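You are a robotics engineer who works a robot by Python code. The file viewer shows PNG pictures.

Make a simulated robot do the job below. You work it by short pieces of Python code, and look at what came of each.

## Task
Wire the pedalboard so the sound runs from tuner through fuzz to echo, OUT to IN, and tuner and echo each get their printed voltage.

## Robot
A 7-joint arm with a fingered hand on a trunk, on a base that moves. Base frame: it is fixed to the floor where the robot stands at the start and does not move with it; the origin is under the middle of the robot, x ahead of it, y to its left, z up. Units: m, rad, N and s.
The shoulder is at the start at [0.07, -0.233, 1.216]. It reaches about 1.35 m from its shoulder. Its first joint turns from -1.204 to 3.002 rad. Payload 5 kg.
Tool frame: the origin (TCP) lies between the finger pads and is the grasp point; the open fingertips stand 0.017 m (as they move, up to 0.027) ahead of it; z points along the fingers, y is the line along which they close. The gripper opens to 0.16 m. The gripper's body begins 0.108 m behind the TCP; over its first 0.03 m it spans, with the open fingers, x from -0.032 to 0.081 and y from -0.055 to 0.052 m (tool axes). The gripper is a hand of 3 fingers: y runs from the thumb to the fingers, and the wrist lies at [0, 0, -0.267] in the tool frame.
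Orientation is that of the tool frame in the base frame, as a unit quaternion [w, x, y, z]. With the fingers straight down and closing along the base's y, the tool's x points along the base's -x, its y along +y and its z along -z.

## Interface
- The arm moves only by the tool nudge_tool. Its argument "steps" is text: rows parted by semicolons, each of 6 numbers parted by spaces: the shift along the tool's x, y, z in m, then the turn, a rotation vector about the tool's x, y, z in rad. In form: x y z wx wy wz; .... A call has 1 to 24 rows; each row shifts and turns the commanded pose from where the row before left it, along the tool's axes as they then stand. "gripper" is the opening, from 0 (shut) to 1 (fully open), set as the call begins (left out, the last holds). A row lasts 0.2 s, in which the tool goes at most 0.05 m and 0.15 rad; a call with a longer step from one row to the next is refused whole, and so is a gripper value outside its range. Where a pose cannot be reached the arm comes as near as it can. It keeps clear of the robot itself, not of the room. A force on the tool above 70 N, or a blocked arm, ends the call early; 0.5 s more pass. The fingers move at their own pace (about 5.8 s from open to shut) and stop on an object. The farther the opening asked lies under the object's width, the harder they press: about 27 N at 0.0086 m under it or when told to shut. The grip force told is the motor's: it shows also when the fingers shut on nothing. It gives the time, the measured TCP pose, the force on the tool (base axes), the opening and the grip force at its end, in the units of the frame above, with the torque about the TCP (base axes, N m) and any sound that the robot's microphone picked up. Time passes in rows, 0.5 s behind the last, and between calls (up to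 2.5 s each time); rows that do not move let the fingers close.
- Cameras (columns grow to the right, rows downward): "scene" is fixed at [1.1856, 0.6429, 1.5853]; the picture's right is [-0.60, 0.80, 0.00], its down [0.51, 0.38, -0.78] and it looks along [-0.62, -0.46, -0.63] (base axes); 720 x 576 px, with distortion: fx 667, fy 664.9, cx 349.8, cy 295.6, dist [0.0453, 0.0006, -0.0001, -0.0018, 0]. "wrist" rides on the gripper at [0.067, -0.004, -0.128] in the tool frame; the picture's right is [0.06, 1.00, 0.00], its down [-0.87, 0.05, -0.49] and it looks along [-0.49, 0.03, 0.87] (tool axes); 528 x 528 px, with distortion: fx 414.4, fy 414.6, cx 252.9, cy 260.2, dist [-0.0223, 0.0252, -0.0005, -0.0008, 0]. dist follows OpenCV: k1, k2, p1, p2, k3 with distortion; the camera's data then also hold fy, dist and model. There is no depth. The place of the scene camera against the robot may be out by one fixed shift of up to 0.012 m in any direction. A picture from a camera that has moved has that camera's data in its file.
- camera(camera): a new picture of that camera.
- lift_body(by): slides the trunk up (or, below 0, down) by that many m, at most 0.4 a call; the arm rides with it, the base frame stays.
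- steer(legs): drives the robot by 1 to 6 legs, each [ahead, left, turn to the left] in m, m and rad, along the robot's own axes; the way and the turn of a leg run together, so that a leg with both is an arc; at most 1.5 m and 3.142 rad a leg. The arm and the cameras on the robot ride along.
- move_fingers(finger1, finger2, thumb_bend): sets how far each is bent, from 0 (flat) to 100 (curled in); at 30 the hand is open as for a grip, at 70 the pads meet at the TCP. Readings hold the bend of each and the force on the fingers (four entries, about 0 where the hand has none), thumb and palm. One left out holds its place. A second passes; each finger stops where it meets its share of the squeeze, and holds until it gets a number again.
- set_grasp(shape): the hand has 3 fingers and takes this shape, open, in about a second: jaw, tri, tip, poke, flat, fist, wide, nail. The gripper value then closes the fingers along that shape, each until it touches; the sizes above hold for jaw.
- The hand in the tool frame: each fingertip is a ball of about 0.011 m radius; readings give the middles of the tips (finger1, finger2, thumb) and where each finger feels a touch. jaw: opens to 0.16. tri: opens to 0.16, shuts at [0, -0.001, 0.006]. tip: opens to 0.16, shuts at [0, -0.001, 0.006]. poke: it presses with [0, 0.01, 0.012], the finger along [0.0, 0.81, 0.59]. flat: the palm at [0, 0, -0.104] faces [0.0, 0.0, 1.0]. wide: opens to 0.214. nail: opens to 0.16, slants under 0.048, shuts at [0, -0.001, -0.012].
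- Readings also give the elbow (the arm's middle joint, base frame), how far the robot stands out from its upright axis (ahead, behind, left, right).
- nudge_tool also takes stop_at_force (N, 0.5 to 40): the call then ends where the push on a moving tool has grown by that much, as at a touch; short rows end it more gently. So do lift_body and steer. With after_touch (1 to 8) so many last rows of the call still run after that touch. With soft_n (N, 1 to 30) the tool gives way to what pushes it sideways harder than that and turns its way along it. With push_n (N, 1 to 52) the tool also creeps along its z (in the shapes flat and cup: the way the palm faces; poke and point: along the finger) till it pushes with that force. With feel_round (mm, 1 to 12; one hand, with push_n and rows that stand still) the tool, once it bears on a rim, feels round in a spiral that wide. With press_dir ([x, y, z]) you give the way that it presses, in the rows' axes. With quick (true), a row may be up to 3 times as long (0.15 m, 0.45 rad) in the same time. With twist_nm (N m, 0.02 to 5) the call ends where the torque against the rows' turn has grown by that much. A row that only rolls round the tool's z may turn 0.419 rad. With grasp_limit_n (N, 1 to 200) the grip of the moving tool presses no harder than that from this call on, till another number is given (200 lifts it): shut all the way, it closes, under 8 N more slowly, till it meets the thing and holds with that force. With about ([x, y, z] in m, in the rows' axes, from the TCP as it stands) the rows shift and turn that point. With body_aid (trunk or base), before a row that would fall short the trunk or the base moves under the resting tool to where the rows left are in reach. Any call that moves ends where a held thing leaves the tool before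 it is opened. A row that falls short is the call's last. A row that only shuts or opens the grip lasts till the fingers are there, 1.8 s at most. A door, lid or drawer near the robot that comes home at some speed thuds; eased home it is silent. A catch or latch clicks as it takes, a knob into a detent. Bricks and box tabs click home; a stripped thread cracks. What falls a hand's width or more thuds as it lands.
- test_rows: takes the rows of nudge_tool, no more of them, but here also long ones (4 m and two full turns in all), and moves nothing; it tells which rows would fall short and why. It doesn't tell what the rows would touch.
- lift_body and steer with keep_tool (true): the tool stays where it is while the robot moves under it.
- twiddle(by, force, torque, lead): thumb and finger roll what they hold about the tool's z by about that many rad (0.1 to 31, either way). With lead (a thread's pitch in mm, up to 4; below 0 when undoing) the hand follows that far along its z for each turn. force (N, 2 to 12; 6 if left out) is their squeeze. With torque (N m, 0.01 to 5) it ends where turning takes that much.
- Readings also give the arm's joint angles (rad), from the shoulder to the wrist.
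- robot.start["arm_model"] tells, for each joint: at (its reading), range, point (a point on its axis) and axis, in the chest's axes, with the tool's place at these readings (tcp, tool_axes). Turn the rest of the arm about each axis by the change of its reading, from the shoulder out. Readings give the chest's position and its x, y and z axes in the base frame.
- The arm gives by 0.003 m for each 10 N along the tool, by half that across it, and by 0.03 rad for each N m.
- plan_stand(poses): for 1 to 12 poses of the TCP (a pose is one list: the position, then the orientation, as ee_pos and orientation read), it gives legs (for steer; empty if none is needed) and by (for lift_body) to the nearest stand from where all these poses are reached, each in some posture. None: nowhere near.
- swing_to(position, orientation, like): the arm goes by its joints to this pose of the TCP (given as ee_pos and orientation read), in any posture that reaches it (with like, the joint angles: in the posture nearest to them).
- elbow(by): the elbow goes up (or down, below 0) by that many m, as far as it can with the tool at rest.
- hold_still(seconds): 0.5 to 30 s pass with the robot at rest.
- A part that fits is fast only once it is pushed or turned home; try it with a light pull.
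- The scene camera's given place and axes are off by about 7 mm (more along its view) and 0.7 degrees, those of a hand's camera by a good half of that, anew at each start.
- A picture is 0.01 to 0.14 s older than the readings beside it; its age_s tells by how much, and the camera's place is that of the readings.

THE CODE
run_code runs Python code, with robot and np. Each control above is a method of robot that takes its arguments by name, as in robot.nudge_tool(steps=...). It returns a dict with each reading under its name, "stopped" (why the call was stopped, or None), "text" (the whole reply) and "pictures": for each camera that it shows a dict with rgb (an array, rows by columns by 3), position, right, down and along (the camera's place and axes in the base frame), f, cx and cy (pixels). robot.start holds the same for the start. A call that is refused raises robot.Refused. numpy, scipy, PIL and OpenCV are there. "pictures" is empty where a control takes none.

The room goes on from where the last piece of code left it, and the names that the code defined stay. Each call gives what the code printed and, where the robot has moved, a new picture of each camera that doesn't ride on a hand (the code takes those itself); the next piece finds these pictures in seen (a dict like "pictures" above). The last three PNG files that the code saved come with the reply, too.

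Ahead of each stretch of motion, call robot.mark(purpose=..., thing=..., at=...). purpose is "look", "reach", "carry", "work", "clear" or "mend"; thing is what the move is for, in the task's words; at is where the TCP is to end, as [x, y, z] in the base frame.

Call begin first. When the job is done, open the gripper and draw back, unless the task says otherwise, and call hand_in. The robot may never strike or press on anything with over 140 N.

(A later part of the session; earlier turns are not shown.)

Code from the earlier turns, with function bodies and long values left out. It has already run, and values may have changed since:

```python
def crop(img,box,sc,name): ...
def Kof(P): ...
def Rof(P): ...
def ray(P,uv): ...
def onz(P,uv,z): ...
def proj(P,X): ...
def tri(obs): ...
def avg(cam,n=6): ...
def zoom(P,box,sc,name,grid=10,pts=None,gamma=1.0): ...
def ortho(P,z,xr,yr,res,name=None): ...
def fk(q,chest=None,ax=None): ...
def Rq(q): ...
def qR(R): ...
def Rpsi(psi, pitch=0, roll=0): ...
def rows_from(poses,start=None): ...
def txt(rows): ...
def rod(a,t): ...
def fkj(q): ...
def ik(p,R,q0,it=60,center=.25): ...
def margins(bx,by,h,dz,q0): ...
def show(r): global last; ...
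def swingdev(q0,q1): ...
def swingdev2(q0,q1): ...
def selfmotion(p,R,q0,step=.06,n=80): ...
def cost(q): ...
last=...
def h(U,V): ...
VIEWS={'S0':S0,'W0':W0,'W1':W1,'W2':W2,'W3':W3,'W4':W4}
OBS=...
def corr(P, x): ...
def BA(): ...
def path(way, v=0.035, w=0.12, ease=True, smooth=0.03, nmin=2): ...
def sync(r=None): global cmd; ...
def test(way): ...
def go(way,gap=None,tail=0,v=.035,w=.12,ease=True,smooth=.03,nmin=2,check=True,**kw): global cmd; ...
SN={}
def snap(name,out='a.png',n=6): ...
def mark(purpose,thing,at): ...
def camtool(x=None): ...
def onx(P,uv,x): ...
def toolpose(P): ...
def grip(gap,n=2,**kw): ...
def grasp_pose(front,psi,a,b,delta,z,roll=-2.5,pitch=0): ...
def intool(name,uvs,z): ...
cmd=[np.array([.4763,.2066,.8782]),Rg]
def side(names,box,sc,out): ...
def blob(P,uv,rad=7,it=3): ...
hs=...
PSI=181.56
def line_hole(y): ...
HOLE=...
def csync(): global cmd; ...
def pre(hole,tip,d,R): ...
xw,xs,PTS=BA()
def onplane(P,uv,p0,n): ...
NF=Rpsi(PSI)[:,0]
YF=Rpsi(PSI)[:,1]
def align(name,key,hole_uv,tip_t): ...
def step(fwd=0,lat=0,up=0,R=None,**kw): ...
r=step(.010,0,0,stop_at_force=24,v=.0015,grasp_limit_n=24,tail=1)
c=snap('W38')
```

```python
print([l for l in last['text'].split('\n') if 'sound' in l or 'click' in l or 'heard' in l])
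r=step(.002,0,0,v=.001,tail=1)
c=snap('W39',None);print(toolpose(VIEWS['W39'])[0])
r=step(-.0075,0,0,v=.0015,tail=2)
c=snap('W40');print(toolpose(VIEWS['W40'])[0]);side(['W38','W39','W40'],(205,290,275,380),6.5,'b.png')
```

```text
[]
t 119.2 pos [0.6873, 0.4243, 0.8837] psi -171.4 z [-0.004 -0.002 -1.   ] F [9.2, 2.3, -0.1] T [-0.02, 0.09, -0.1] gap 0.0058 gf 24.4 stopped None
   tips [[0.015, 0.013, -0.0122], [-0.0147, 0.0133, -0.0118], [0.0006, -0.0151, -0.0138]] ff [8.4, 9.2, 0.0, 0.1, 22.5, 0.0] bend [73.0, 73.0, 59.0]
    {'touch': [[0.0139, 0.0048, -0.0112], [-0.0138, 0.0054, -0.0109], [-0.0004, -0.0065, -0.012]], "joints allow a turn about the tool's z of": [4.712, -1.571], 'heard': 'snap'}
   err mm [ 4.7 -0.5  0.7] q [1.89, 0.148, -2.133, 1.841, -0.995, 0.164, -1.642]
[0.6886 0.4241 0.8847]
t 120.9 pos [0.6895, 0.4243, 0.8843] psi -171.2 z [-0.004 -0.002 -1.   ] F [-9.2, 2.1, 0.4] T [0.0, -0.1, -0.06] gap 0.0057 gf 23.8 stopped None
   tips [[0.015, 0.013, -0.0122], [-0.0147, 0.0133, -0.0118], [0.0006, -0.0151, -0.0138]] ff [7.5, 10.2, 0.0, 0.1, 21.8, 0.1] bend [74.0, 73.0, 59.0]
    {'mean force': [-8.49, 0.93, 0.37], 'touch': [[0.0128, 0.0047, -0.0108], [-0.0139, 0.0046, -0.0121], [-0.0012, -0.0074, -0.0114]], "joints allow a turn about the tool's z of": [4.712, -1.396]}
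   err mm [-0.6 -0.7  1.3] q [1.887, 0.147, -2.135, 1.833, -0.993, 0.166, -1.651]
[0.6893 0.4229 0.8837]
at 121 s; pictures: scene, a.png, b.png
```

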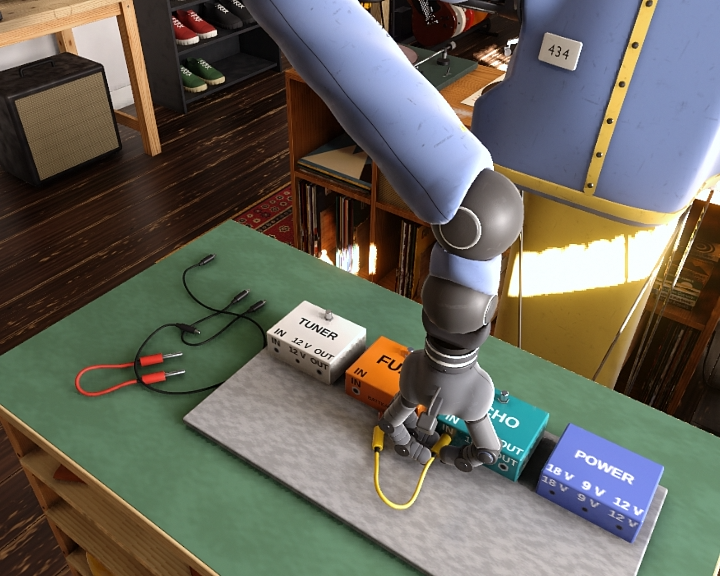

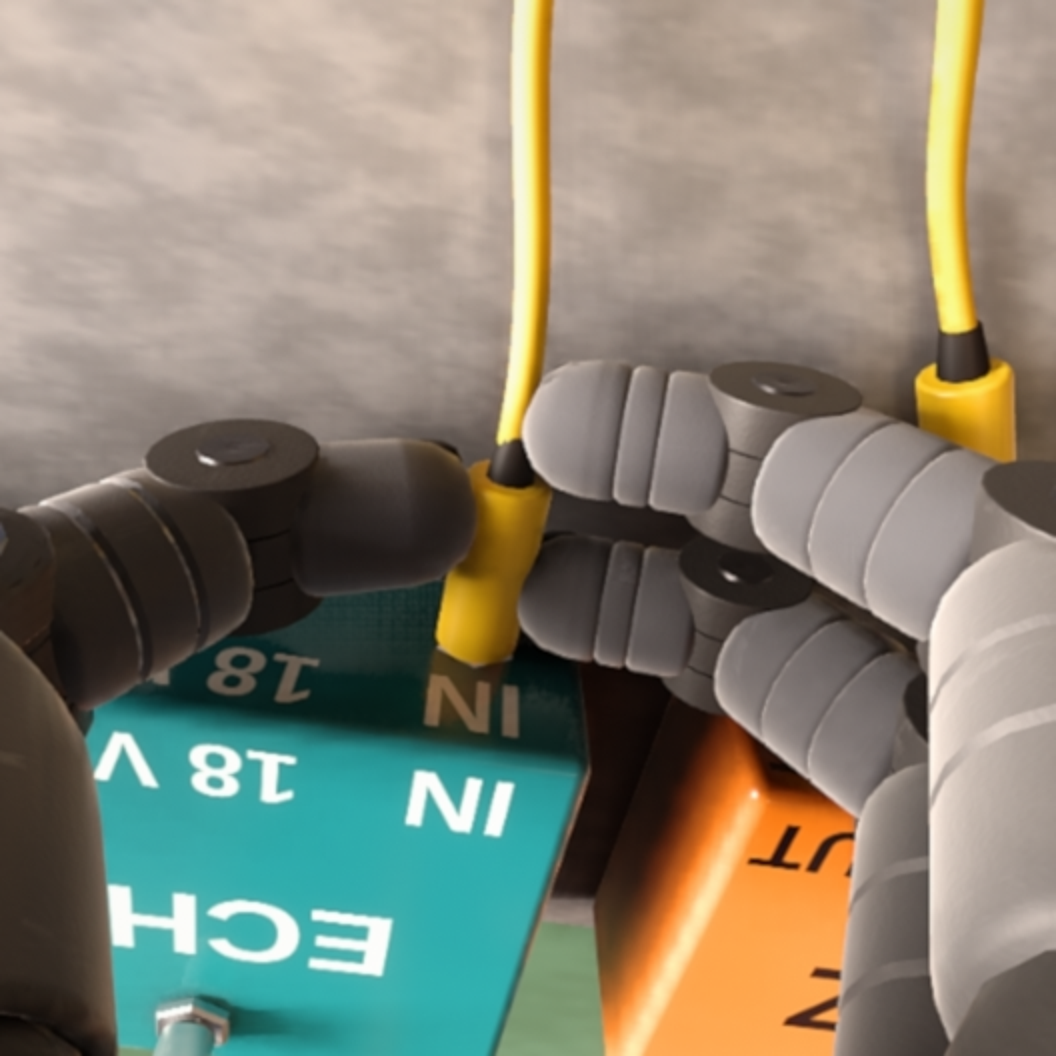

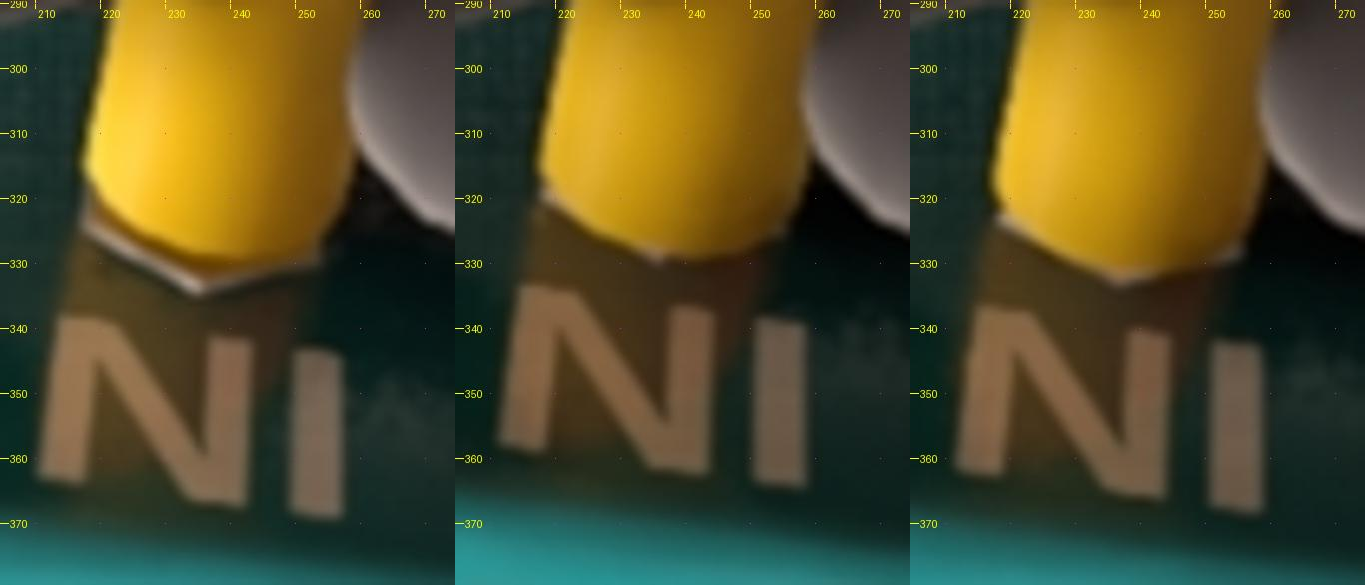

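```python
o=intool('W40',[h(967,455),h(966,378)],.883)
r=step(.004,0,0,v=.002)
mark('clear','yellow patch lead',[.70,.42,.912])
r=grip(.018,n=1,grasp_limit_n=14)
mark('reach','yellow patch lead',[.712,.345,.874])
r=go([(cmd[0]+[.004,0,.024],cmd[1]),([.716,.348,.902],Rpsi(195))],v=.015,w=.08,smooth=.04)
c=snap('W41');zoom(SN['W41'],(300,330,500,540),5,'c.png',grid=20)
```

```text
[0.7107 0.3466 0.883 ] [ 9.4 78.6  0.9]
[0.7232 0.3533 0.883 ] [22.8 73.9  0.8]
heading 208.2 len [14.2]
t 121.7 pos [0.6891, 0.4242, 0.8843] psi -171.3 z [-0.002 -0.002 -1.   ] F [0.2, 0.4, 1.3] T [0.02, 0.0, -0.07] gap 0.0057 gf 24.6 stopped None
   tips [[0.015, 0.013, -0.0122], [-0.0147, 0.0133, -0.0118], [0.0006, -0.0151, -0.0138]] ff [8.5, 10.2, 0.1, 0.0, 22.4, 0.0] bend [74.0, 73.0, 59.0]
    {'touch': [[0.0134, 0.0057, -0.0112], [-0.0144, 0.0052, -0.0121], [-0.0009, -0.0069, -0.012]], "joints allow a turn about the tool's z of": [4.712, -1.571]}
   err mm [ 3.  -0.7  1.3] q [1.887, 0.147, -2.135, 1.838, -0.995, 0.164, -1.648]
t 123.3 pos [0.6893, 0.4245, 0.8842] psi -171.2 z [-0.004 -0.002 -1.   ] F [-0.5, 0.5, 0.1] T [0.02, 0.03, -0.02] gap 0.0181 gf 0.0 stopped None
   tips [[0.015, 0.0197, -0.0128], [-0.0146, 0.0203, -0.0117], [-0.0006, -0.0216, -0.0125]] ff [0.0, 0.1, 0.0, 0.0, 0.1, 0.1] bend [71.0, 71.0, 56.0]
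    {'mean force': [0.15, 0.55, 0.1], "joints allow a turn about the tool's z of": [4.712, -1.571]}
t 125.6 pos [0.7183, 0.3478, 0.9031] psi -164.9 z [ 0.004 -0.001 -1.   ] F [-0.7, -0.5, -1.0] T [0.0, 0.02, -0.05] gap 0.0181 gf 0.3 stopped None
   tips [[0.015, 0.0197, -0.0128], [-0.0146, 0.0203, -0.0117], [-0.0006, -0.0216, -0.0125]] ff [0.0, 0.1, 0.0, 0.0, 0.0, 0.1] bend [71.0, 71.0, 56.0]
    {"joints allow a turn about the tool's z of": [4.887, -1.222]}
   err mm [ 2.3 -0.2  1.1] q [1.943, 0.257, -2.192, 1.864, -0.97, 0.185, -1.854]
at 126 s; pictures: scene, a.png, c.png
```

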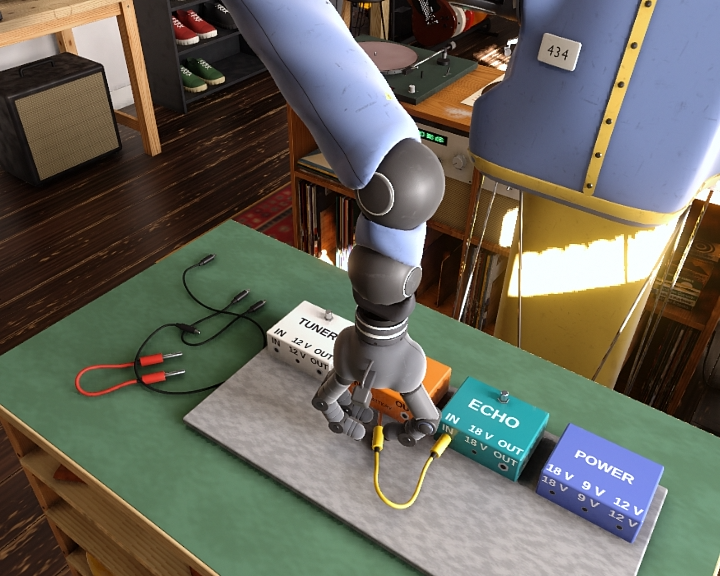

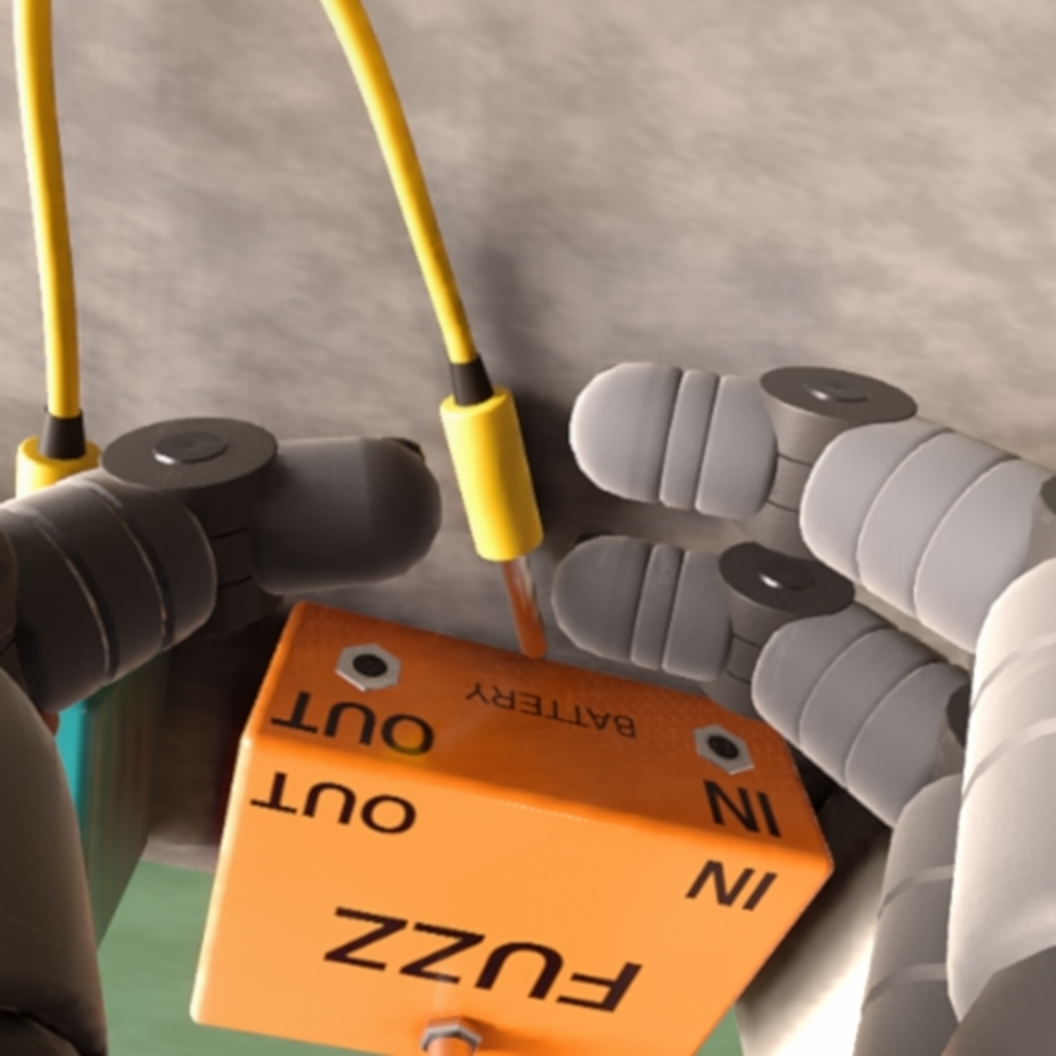

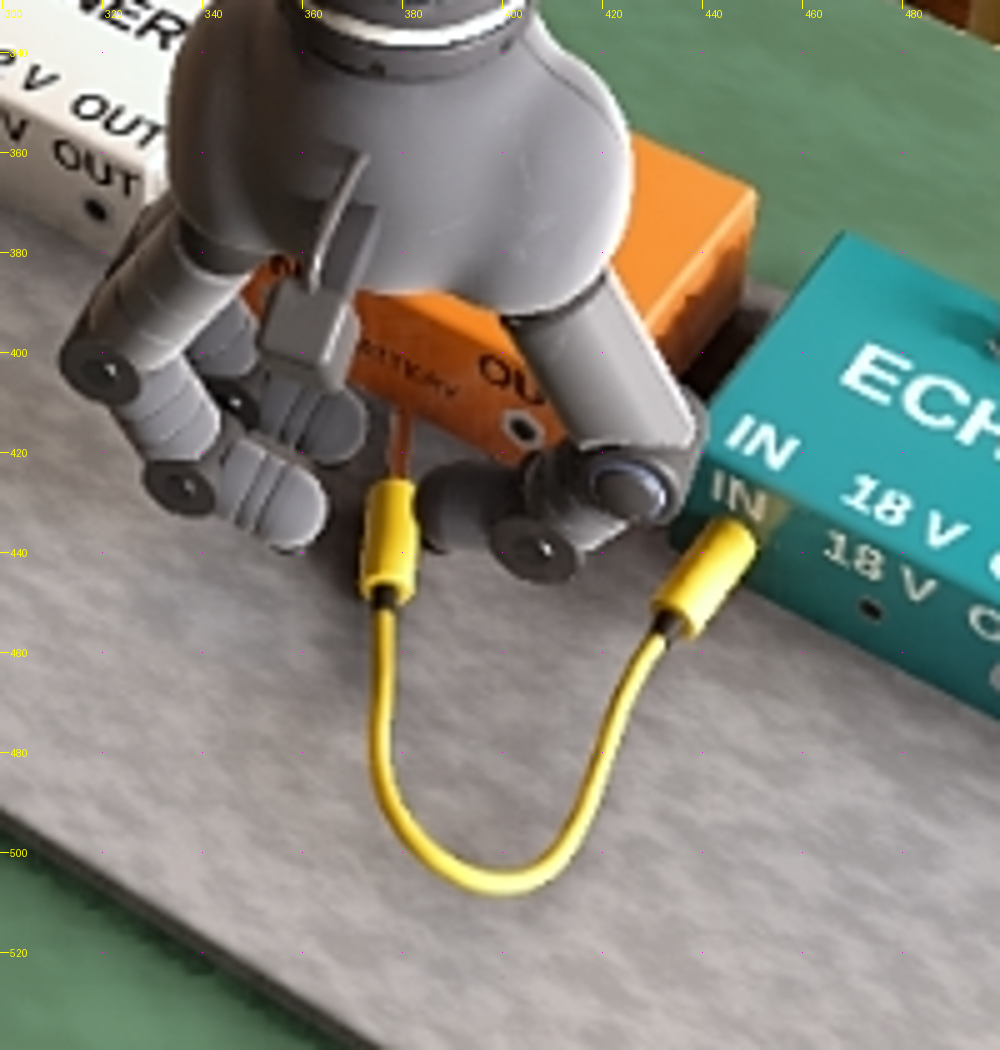

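```python
W41=VIEWS['W41'];tp,tR=toolpose(W41);cs=corr(SN['W41'],xs)
for nm,uv,x in (('thumb pip',(426,426),.016),('f1 pip',(321,404),.029),('thumb dip',(408,439),.012),('f1 dip',(336.5,427),.027),('thumb base',(408,391),.0),('f1 base',(341,378),.015)):
    print(nm,tR.T@(onplane(cs,uv,tp+tR[:,0]*x,tR[:,0])-tp))
o=intool('W41',[h(535,652),h(508,545),h(476,404)],.883)
OBS['W41']=dict(fOUT=blob(W41,h(370,665),11),fIN=blob(W41,h(723,747),11))
OBS['W35']=dict(fOUT=h(785,757),eP=blob(VIEWS['W35'],h(240,678),11))
c=corr(W41,xw)
for k,uv in OBS['W41'].items(): print(k,onplane(c,uv,HOLE[k],NF),HOLE[k])
```

```text
thumb pip [ 0.016  -0.0678 -0.0625]
f1 pip [ 0.029   0.0635 -0.0611]
thumb dip [ 0.012  -0.0466 -0.024 ]
f1 dip [ 0.027   0.0436 -0.0239]
thumb base [-0.     -0.0381 -0.0958]
f1 base [ 0.015   0.0424 -0.1017]
[0.6718 0.3257 0.883 ] [-51.   10.2  18.3]
[0.6961 0.3401 0.883 ] [-23.8   2.7  18.5]
[0.7233 0.3554 0.883 ] [ 6.5 -5.  18.6]
heading 209.9 len [28.2 31.2]
fOUT [0.6647 0.3601 0.8927] [0.6648 0.3591 0.8948]
fIN [0.6669 0.28   0.8925] [0.667  0.2791 0.8948]
at 126 s; pictures: none, as the robot has not moved
```

```python
pg,Rg=grasp_pose([.6958,.3399],209.9,.0248,-.0005,8,.8735,roll=-.5)
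mark('reach','yellow patch lead',pg)
r=go([(pg+[-.001,0,.016],Rg),(pg+[-.001,0,.006],Rg)],v=.008,w=.1)
c=snap('W42');print(toolpose(VIEWS['W42'])[0],pg)
```

```text
t 127.5 pos [0.7179, 0.3528, 0.8794] psi -141.8 z [ 0.008 -0.006 -1.   ] F [-0.8, -0.8, -0.1] T [0.0, 0.0, 0.0] gap 0.0181 gf 0.2 stopped None
   tips [[0.015, 0.0197, -0.0128], [-0.0146, 0.0203, -0.0117], [-0.0006, -0.0216, -0.0125]] ff [0.0, 0.1, 0.0, 0.0, 0.1, 0.0] bend [71.0, 71.0, 56.0]
    {"joints allow a turn about the tool's z of": [5.411, -0.873]}
   err mm [ 1.9  0.1 -0.1] q [1.941, 0.216, -2.248, 1.85, -0.913, 0.176, -2.238]
[0.7188 0.3526 0.8801] [0.717  0.3527 0.8735]
at 128 s; pictures: scene, a.png
```

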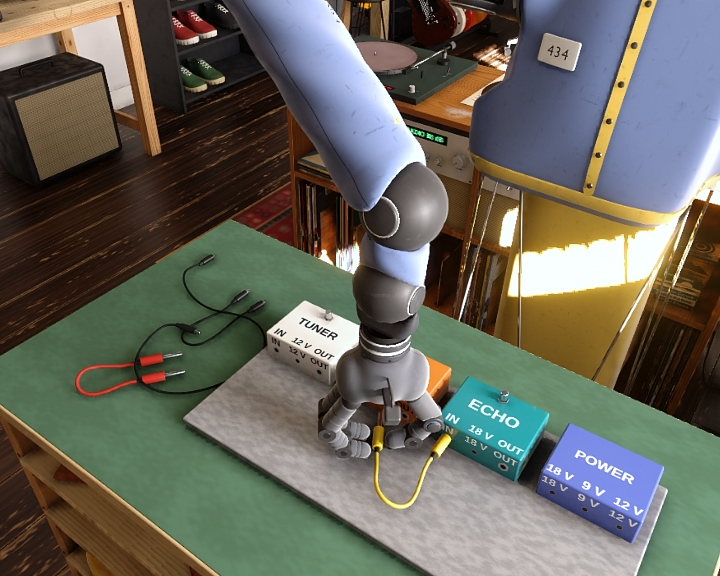

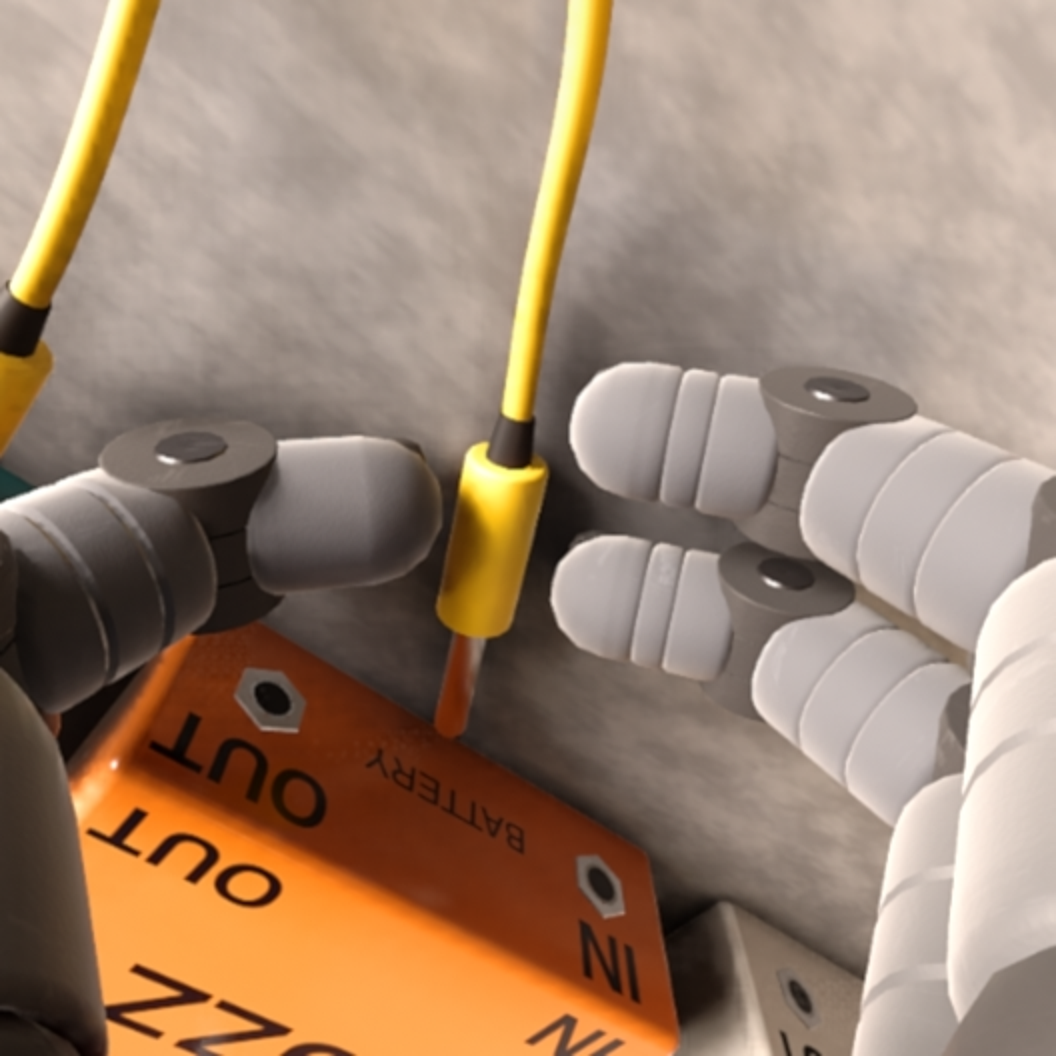

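```python
o=intool('W42',[h(449,730),h(476,620),h(507,463)],.883)
W42=VIEWS['W42'];OBS['W42']=dict(fOUT=blob(W42,h(271,700),12),fIN=h(601,885),tOUT=h(799,995))
def settle_on(front_now,want,name):
    tp,tR=toolpose(VIEWS[name]);e=tR.T@(front_now-tp)-np.r_[want,0];e[2]=0;return tR@e
d=settle_on(o[1],[-.0253,-.0032],'W42');print(d)
def down_and_close(d,ztouch,force=14):
    r=go([(np.r_[(cmd[0]+d)[:2],ztouch+.002],cmd[1]),(np.r_[(cmd[0]+d)[:2],ztouch-.003],cmd[1])],v=.002,stop_at_force=3,ease=False,check=False,smooth=0)
    r=grip(0,n=5,push_n=4,grasp_limit_n=force);csync()
down_and_close(d,.874)
c=snap('W43');print(toolpose(VIEWS['W43'])[0]);zoom(VIEWS['W43'],(190,190,300,400),5,'b.png',gamma=.7)
```

```text
[0.6713 0.3246 0.883 ] [-54.6  -7.2  -3.1]
[0.6957 0.3382 0.883 ] [-27.1  -2.9  -3. ]
[0.7234 0.355  0.883 ] [ 5.1  1.  -2.9]
heading 210.2 len [27.9 32.4]
[-0.0012 -0.0014 -0.    ]
t 129.1 pos [0.7165, 0.3506, 0.8752] psi -141.8 z [ 0.01  -0.005 -1.   ] F [-0.6, -0.2, -0.1] T [0.01, 0.03, 0.04] gap 0.0187 gf 0.0 stopped stopped in row 5: the force on the tool changed by as much as was asked; the commanded pose now lies on the row's line, as far along as the tool got
   tips [[0.0145, 0.0192, -0.0117], [-0.0145, 0.0188, -0.0124], [-0.0005, -0.0211, -0.0137]] ff [0.0, 0.0, 0.1, 0.0, 0.6, 0.0] bend [71.0, 71.0, 56.0]
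    {'touch': [None, None, [0.0004, -0.0213, -0.0017]], "joints allow a turn about the tool's z of": [5.411, -0.873], 'stopped in row 5': "the force on the tool changed by as much as was asked; the commanded pose now lies on the row's line, as far along as the tool got"}
t 131.7 pos [0.7174, 0.3516, 0.8739] psi -141.8 z [ 0.011 -0.007 -1.   ] F [-0.4, -0.4, 4.7] T [-0.06, 0.01, -0.04] gap 0.0069 gf 14.0 stopped None
   tips [[0.0157, 0.0122, -0.012], [-0.0151, 0.0129, -0.0121], [0.0006, -0.0154, -0.0146]] ff [4.6, 8.0, 0.0, 0.0, 13.0, 0.1] bend [74.0, 73.0, 59.0]
    {'mean force': [0.25, 0.19, 3.81], 'touch': [[0.0148, 0.0052, -0.0087], [-0.0156, 0.0064, -0.0092], [-0.0009, -0.0074, -0.0108]], "joints allow a turn about the tool's z of": [5.411, -0.873]}
[0.7165 0.3517 0.8729]
at 132 s; pictures: scene, a.png, b.png
```

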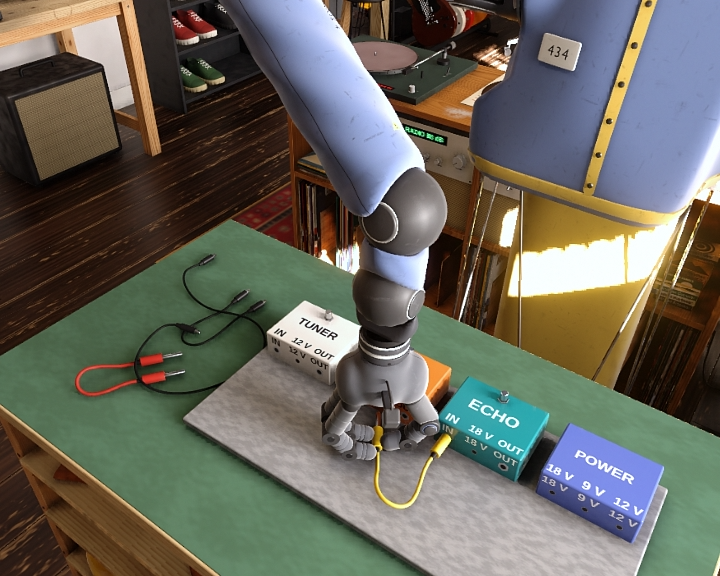

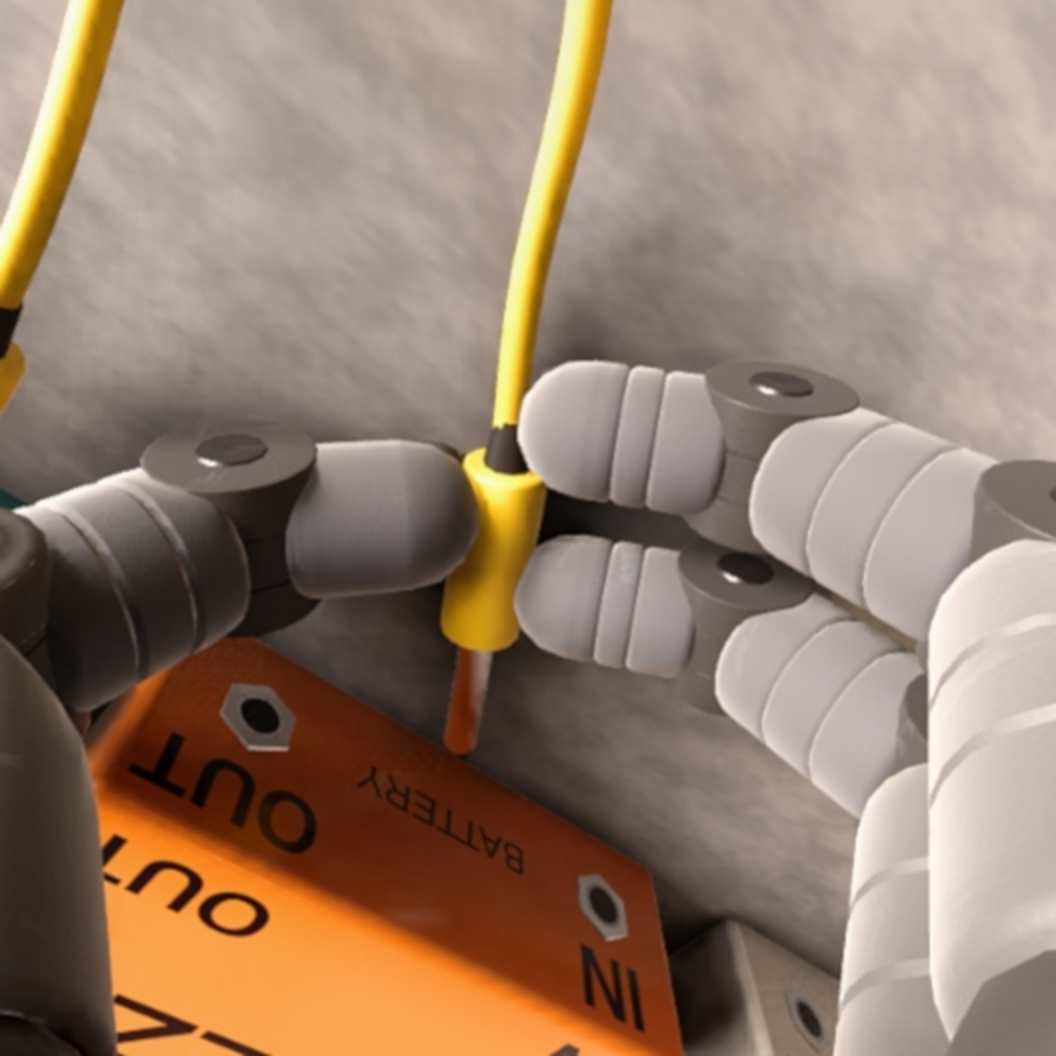

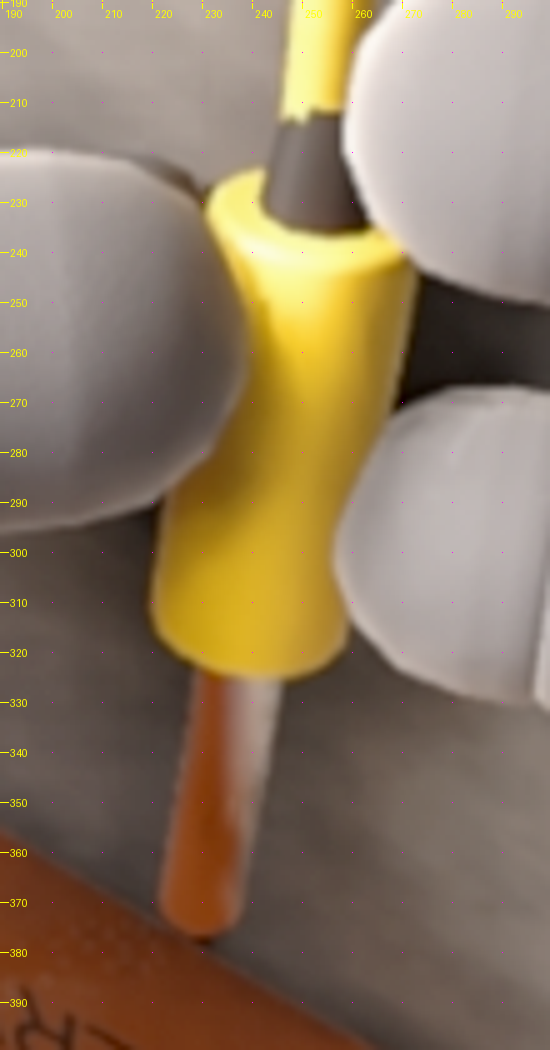

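```python
xw,xs,PTS=BA();CT=camtool(xw)
for k in hs: print(k,PTS[k])
def inhand(uvs,z):
    X=np.array([onz(CT,uv,z) for uv in uvs]);d=X[-1]-X[0]
    print((X*1e3).round(1).tolist(),'len',(np.linalg.norm(np.diff(X,axis=0),axis=1)*1e3).round(1),'delta %.1f'%np.degrees(np.arctan2(d[1],d[0])))
    return X,np.degrees(np.arctan2(d[1],d[0]))
inhand([(238.8,349.5),(253.5,198)],-.0093)   # first nail grip, on the table
inhand([(241.3,354.5),(250.8,205.5)],-.0093)
X,de=inhand([(229.5,372.7),(251.7,233.5)],-.0093)
```

```text
rms 1.2415077097981764 
wrist [ 0.0024  0.0024  0.0019 -0.004  -0.0113  0.0011] [0.0008 0.0012 0.0018 0.0016 0.0023 0.0017] 
scene [ 0.002   0.0037 -0.012  -0.0012  0.0089 -0.0012] [0.0035 0.0041 0.0028 0.0039 0.0034 0.0027]
tIN [0.6705 0.1357 0.8942]
tP [0.6695 0.1757 0.8939]
tOUT [0.6681 0.2146 0.893 ]
fIN [0.6665 0.2789 0.8935]
fOUT [0.6636 0.3588 0.8927]
eIN [0.6625 0.4235 0.8937]
eP [0.6613 0.4636 0.8935]
eOUT [0.6603 0.5036 0.8937]
p18 [0.6585 0.5677 0.8937]
p9 [0.6573 0.6076 0.8937]
p12 [0.6564 0.648  0.8933]
[[-41.1, -1.7, -9.3], [18.7, 0.3, -9.3]] len [59.9] delta 2.0
[[-43.5, -0.7, -9.3], [16.3, -0.4, -9.3]] len [59.8] delta 0.3
[[-53.1, -4.9, -9.3], [6.9, 0.4, -9.3]] len [60.2] delta 5.0
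at 132 s; pictures: none, as the robot has not moved
```

```python
def line_hole(y): return np.array([0.6625-0.0275*(y-0.4235),y,0.8935])
HOLE={k:line_hole(y) for k,y in dict(tP=.1752,tOUT=.2149,fIN=.2791,fOUT=.3591,eIN=.4235,eP=.4636,p18=.5677,p12=.6478).items()}
tip=X[0];Ri=Rpsi(PSI+de);p=pre(HOLE['fOUT'],tip,.005,Ri);print(p)
mark('carry','yellow patch lead',p)
r=go([(cmd[0]+[.004,.001,.011],Rpsi(214)),(p+[.003,0,0],Rpsi(195)),(p,Ri)],v=.006,w=.07,tail=1,smooth=.05)
c=snap('W44');side(['W43','W44'],(195,200,295,420),5,'b.png')
```

```text
[0.7226 0.3605 0.8842]
t 134.4 pos [0.725, 0.3604, 0.8824] psi -173.6 z [-0.002 -0.    -1.   ] F [0.1, 0.0, -0.3] T [0.03, 0.01, 0.0] gap 0.0065 gf 14.0 stopped None
   tips [[0.0157, 0.0122, -0.012], [-0.0151, 0.0129, -0.0121], [0.0006, -0.0154, -0.0146]] ff [3.6, 6.1, 0.1, 0.1, 11.2, 0.0] bend [74.0, 73.0, 59.0]
    {'touch': [[0.0147, 0.004, -0.0104], [-0.0138, 0.0045, -0.009], [-0.0006, -0.0076, -0.011]], "joints allow a turn about the tool's z of": [4.887, -1.396]}
   err mm [ 2.4 -0.1 -1.8] q [1.887, 0.246, -2.159, 1.819, -1.004, 0.169, -1.724]
at 134 s; pictures: scene, a.png, b.png
```

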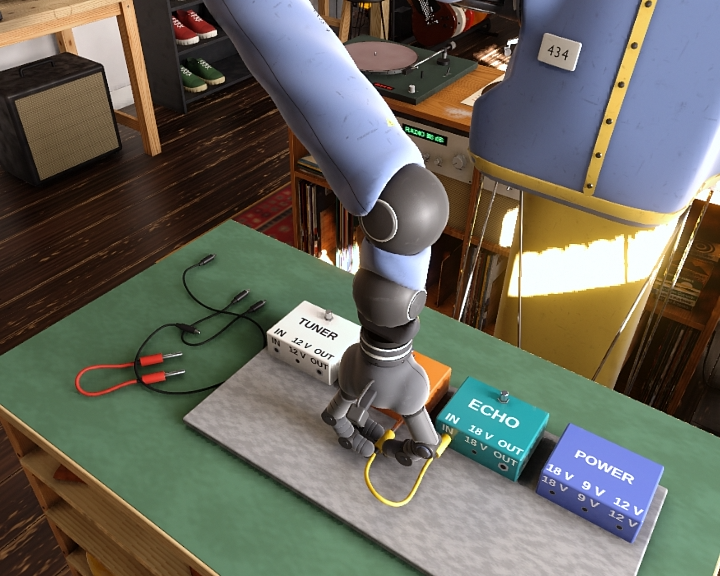

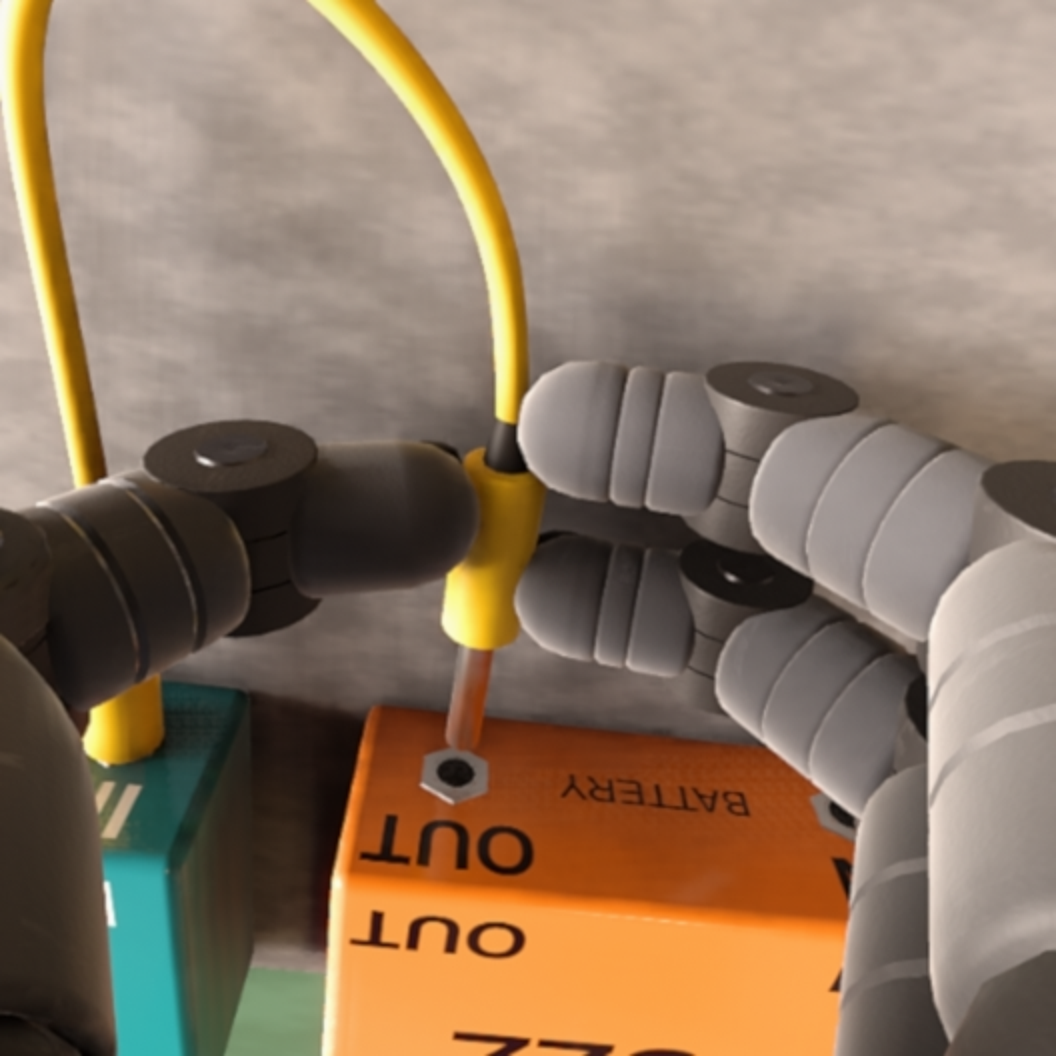

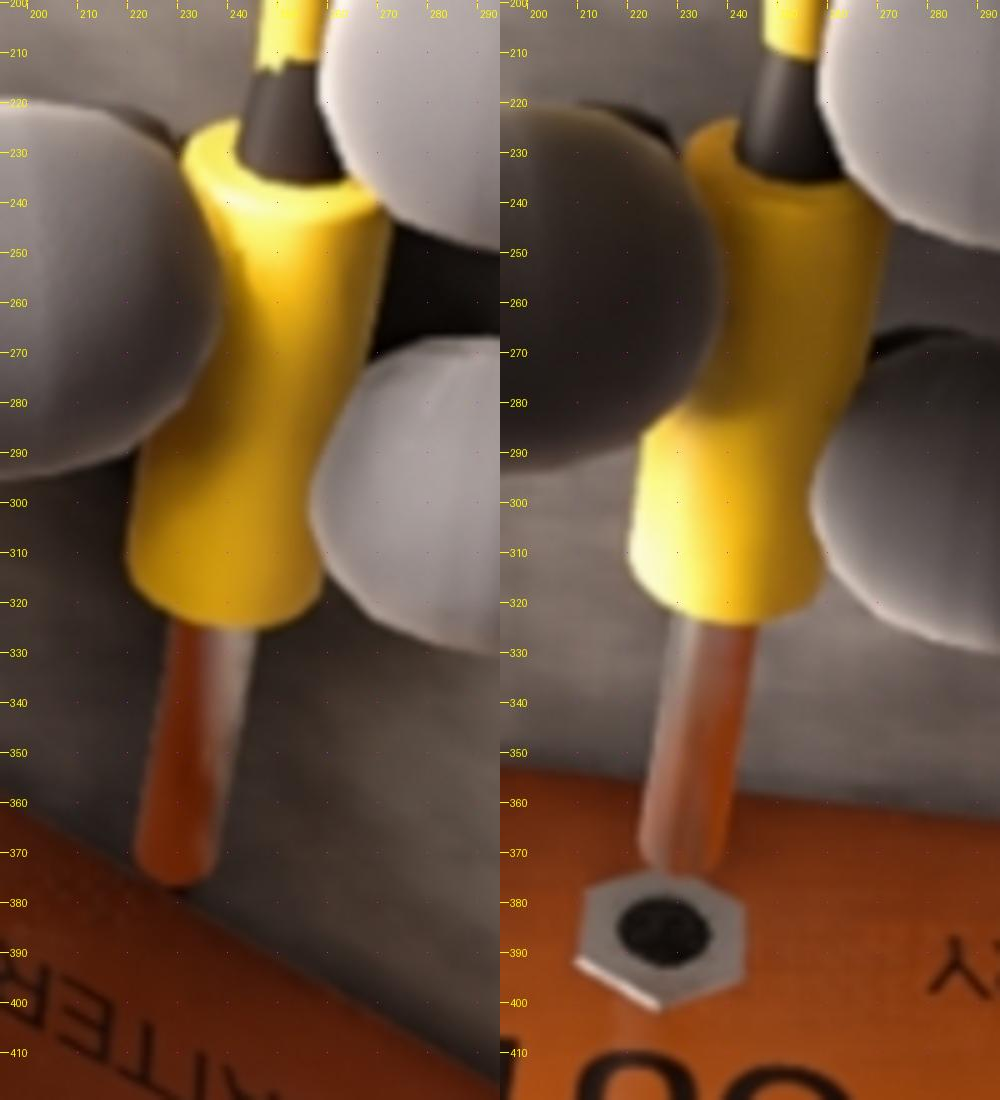

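```python
tip=onz(CT,(230.3,371.3),-.0087)
dist,lat,up=align('W44','fOUT',(227.3,385.8),tip)
mark('work','yellow patch lead',cmd[0]-NF*(dist+.028))
r=go([(cmd[0]-NF*(dist-.003)+YF*lat+[0,0,up],cmd[1])],v=.002,ease=False,check=False)
c=snap('W45',None);print(toolpose(VIEWS['W45'])[0])
r=step(.008,0,0,stop_at_force=3.5,v=.0015)
c=snap('W46');print(toolpose(VIEWS['W46'])[0]);side(['W45','W46'],(200,320,265,400),10,'b.png')
```

```text
hole [0.6643 0.3598 0.8935] tip [0.6708 0.3596 0.8921] dist 6.6 lateral(tool y) -0.36 up 1.39 tcp-cmd [ 1.3  0.6 -1. ]
t 135.1 pos [0.7211, 0.3619, 0.8849] psi -173.5 z [ 0.  0. -1.] F [-0.2, 0.4, -0.6] T [0.01, -0.01, -0.01] gap 0.0065 gf 13.7 stopped None
   tips [[0.0157, 0.0122, -0.012], [-0.0151, 0.0129, -0.0121], [0.0006, -0.0154, -0.0146]] ff [3.6, 6.1, 0.0, 0.0, 11.2, 0.1] bend [74.0, 73.0, 59.0]
    {'touch': [[0.0153, 0.0034, -0.0107], [-0.0144, 0.0055, -0.0098], [-0.0013, -0.0078, -0.0116]], "joints allow a turn about the tool's z of": [4.887, -1.396]}
   err mm [ 2.1  1.1 -0.7] q [1.888, 0.248, -2.155, 1.827, -1.005, 0.166, -1.719]
[0.7199 0.3608 0.885 ]
t 136.7 pos [0.7116, 0.3602, 0.8851] psi -173.5 z [-0.002 -0.    -1.   ] F [0.1, 1.4, 0.6] T [-0.01, 0.02, -0.01] gap 0.0064 gf 14.1 stopped None
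   tips [[0.0157, 0.0122, -0.012], [-0.0151, 0.0129, -0.0121], [0.0006, -0.0154, -0.0146]] ff [3.6, 5.8, 0.0, 0.0, 11.2, 0.1] bend [74.0, 73.0, 59.0]
    {'touch': [[0.0147, 0.0046, -0.0091], [-0.0142, 0.0048, -0.0098], [-0.0005, -0.0071, -0.011]], "joints allow a turn about the tool's z of": [4.712, -1.396]}
   err mm [ 0.6 -0.4 -0.5] q [1.888, 0.253, -2.154, 1.848, -1.007, 0.157, -1.707]
[0.713  0.3594 0.8857]
at 137 s; pictures: scene, a.png, b.png
```

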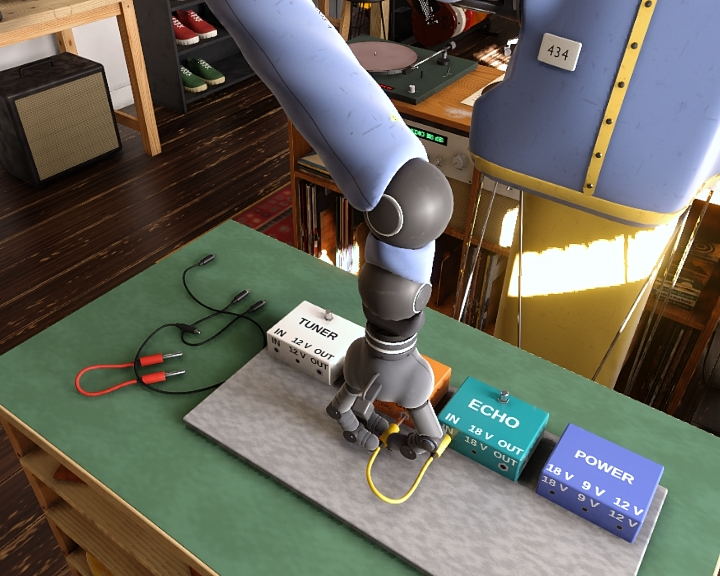

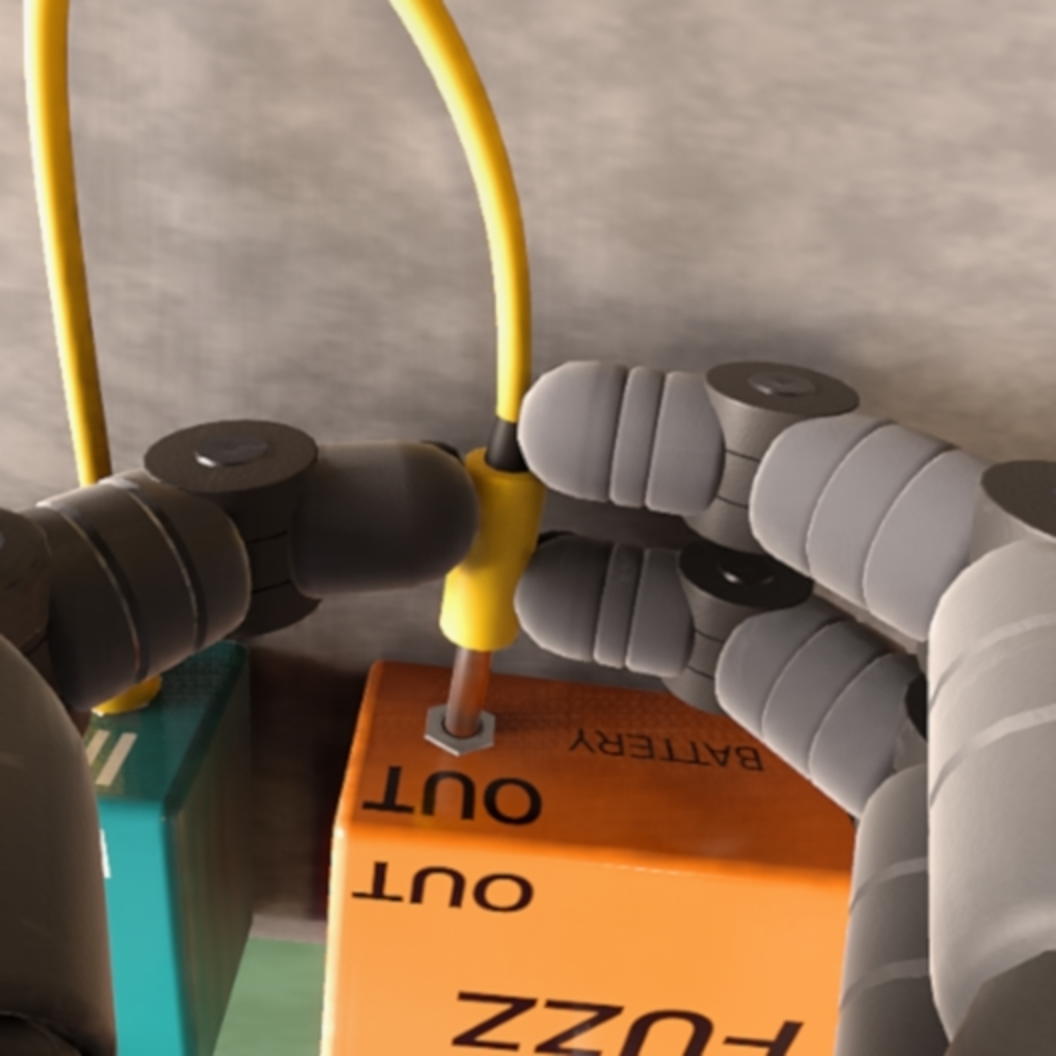

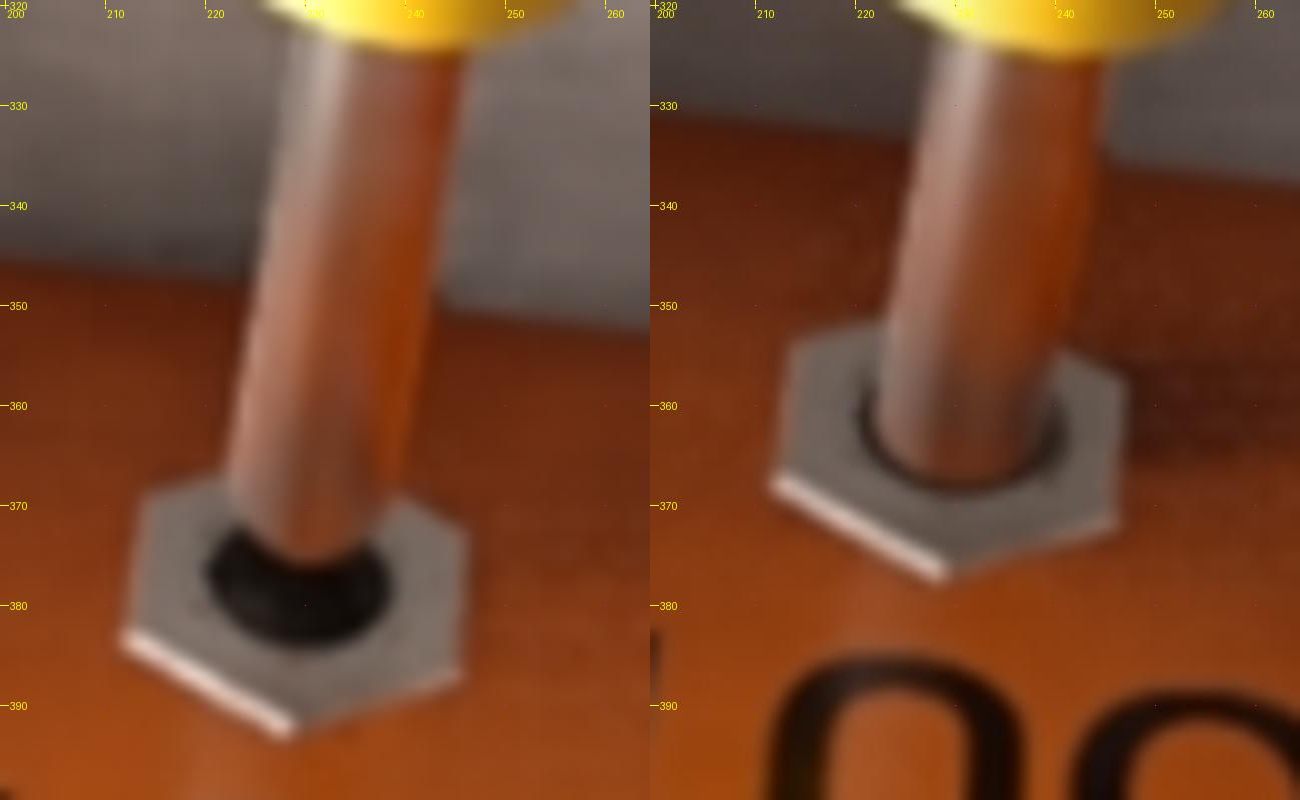

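```python
r=step(.0275,0,0,stop_at_force=20,v=.002,grasp_limit_n=22,tail=1)
c=snap('W47');print(toolpose(VIEWS['W47'])[0]);side(['W46','W47'],(205,200,285,380),6,'b.png')
```

```text
t 139.9 pos [0.6876, 0.3609, 0.8865] psi -173.6 z [-0.002 -0.    -1.   ] F [13.3, 0.1, 2.6] T [-0.02, 0.12, -0.05] gap 0.0049 gf 22.3 stopped None
   tips [[0.0152, 0.0112, -0.012], [-0.0151, 0.0129, -0.0121], [0.0006, -0.0154, -0.0146]] ff [7.7, 9.6, 0.0, 0.0, 18.8, 0.0] bend [74.0, 73.0, 60.0]
    {'touch': [[0.0149, 0.0033, -0.0087], [-0.0149, 0.0042, -0.01], [-0.0012, -0.0069, -0.0102]], "joints allow a turn about the tool's z of": [4.712, -1.396], 'heard': 'snap'}
   err mm [4.1 1.1 0.9] q [1.901, 0.257, -2.152, 1.908, -1.002, 0.134, -1.656]
[0.6877 0.3588 0.886 ]
at 140 s; pictures: scene, a.png, b.png
```

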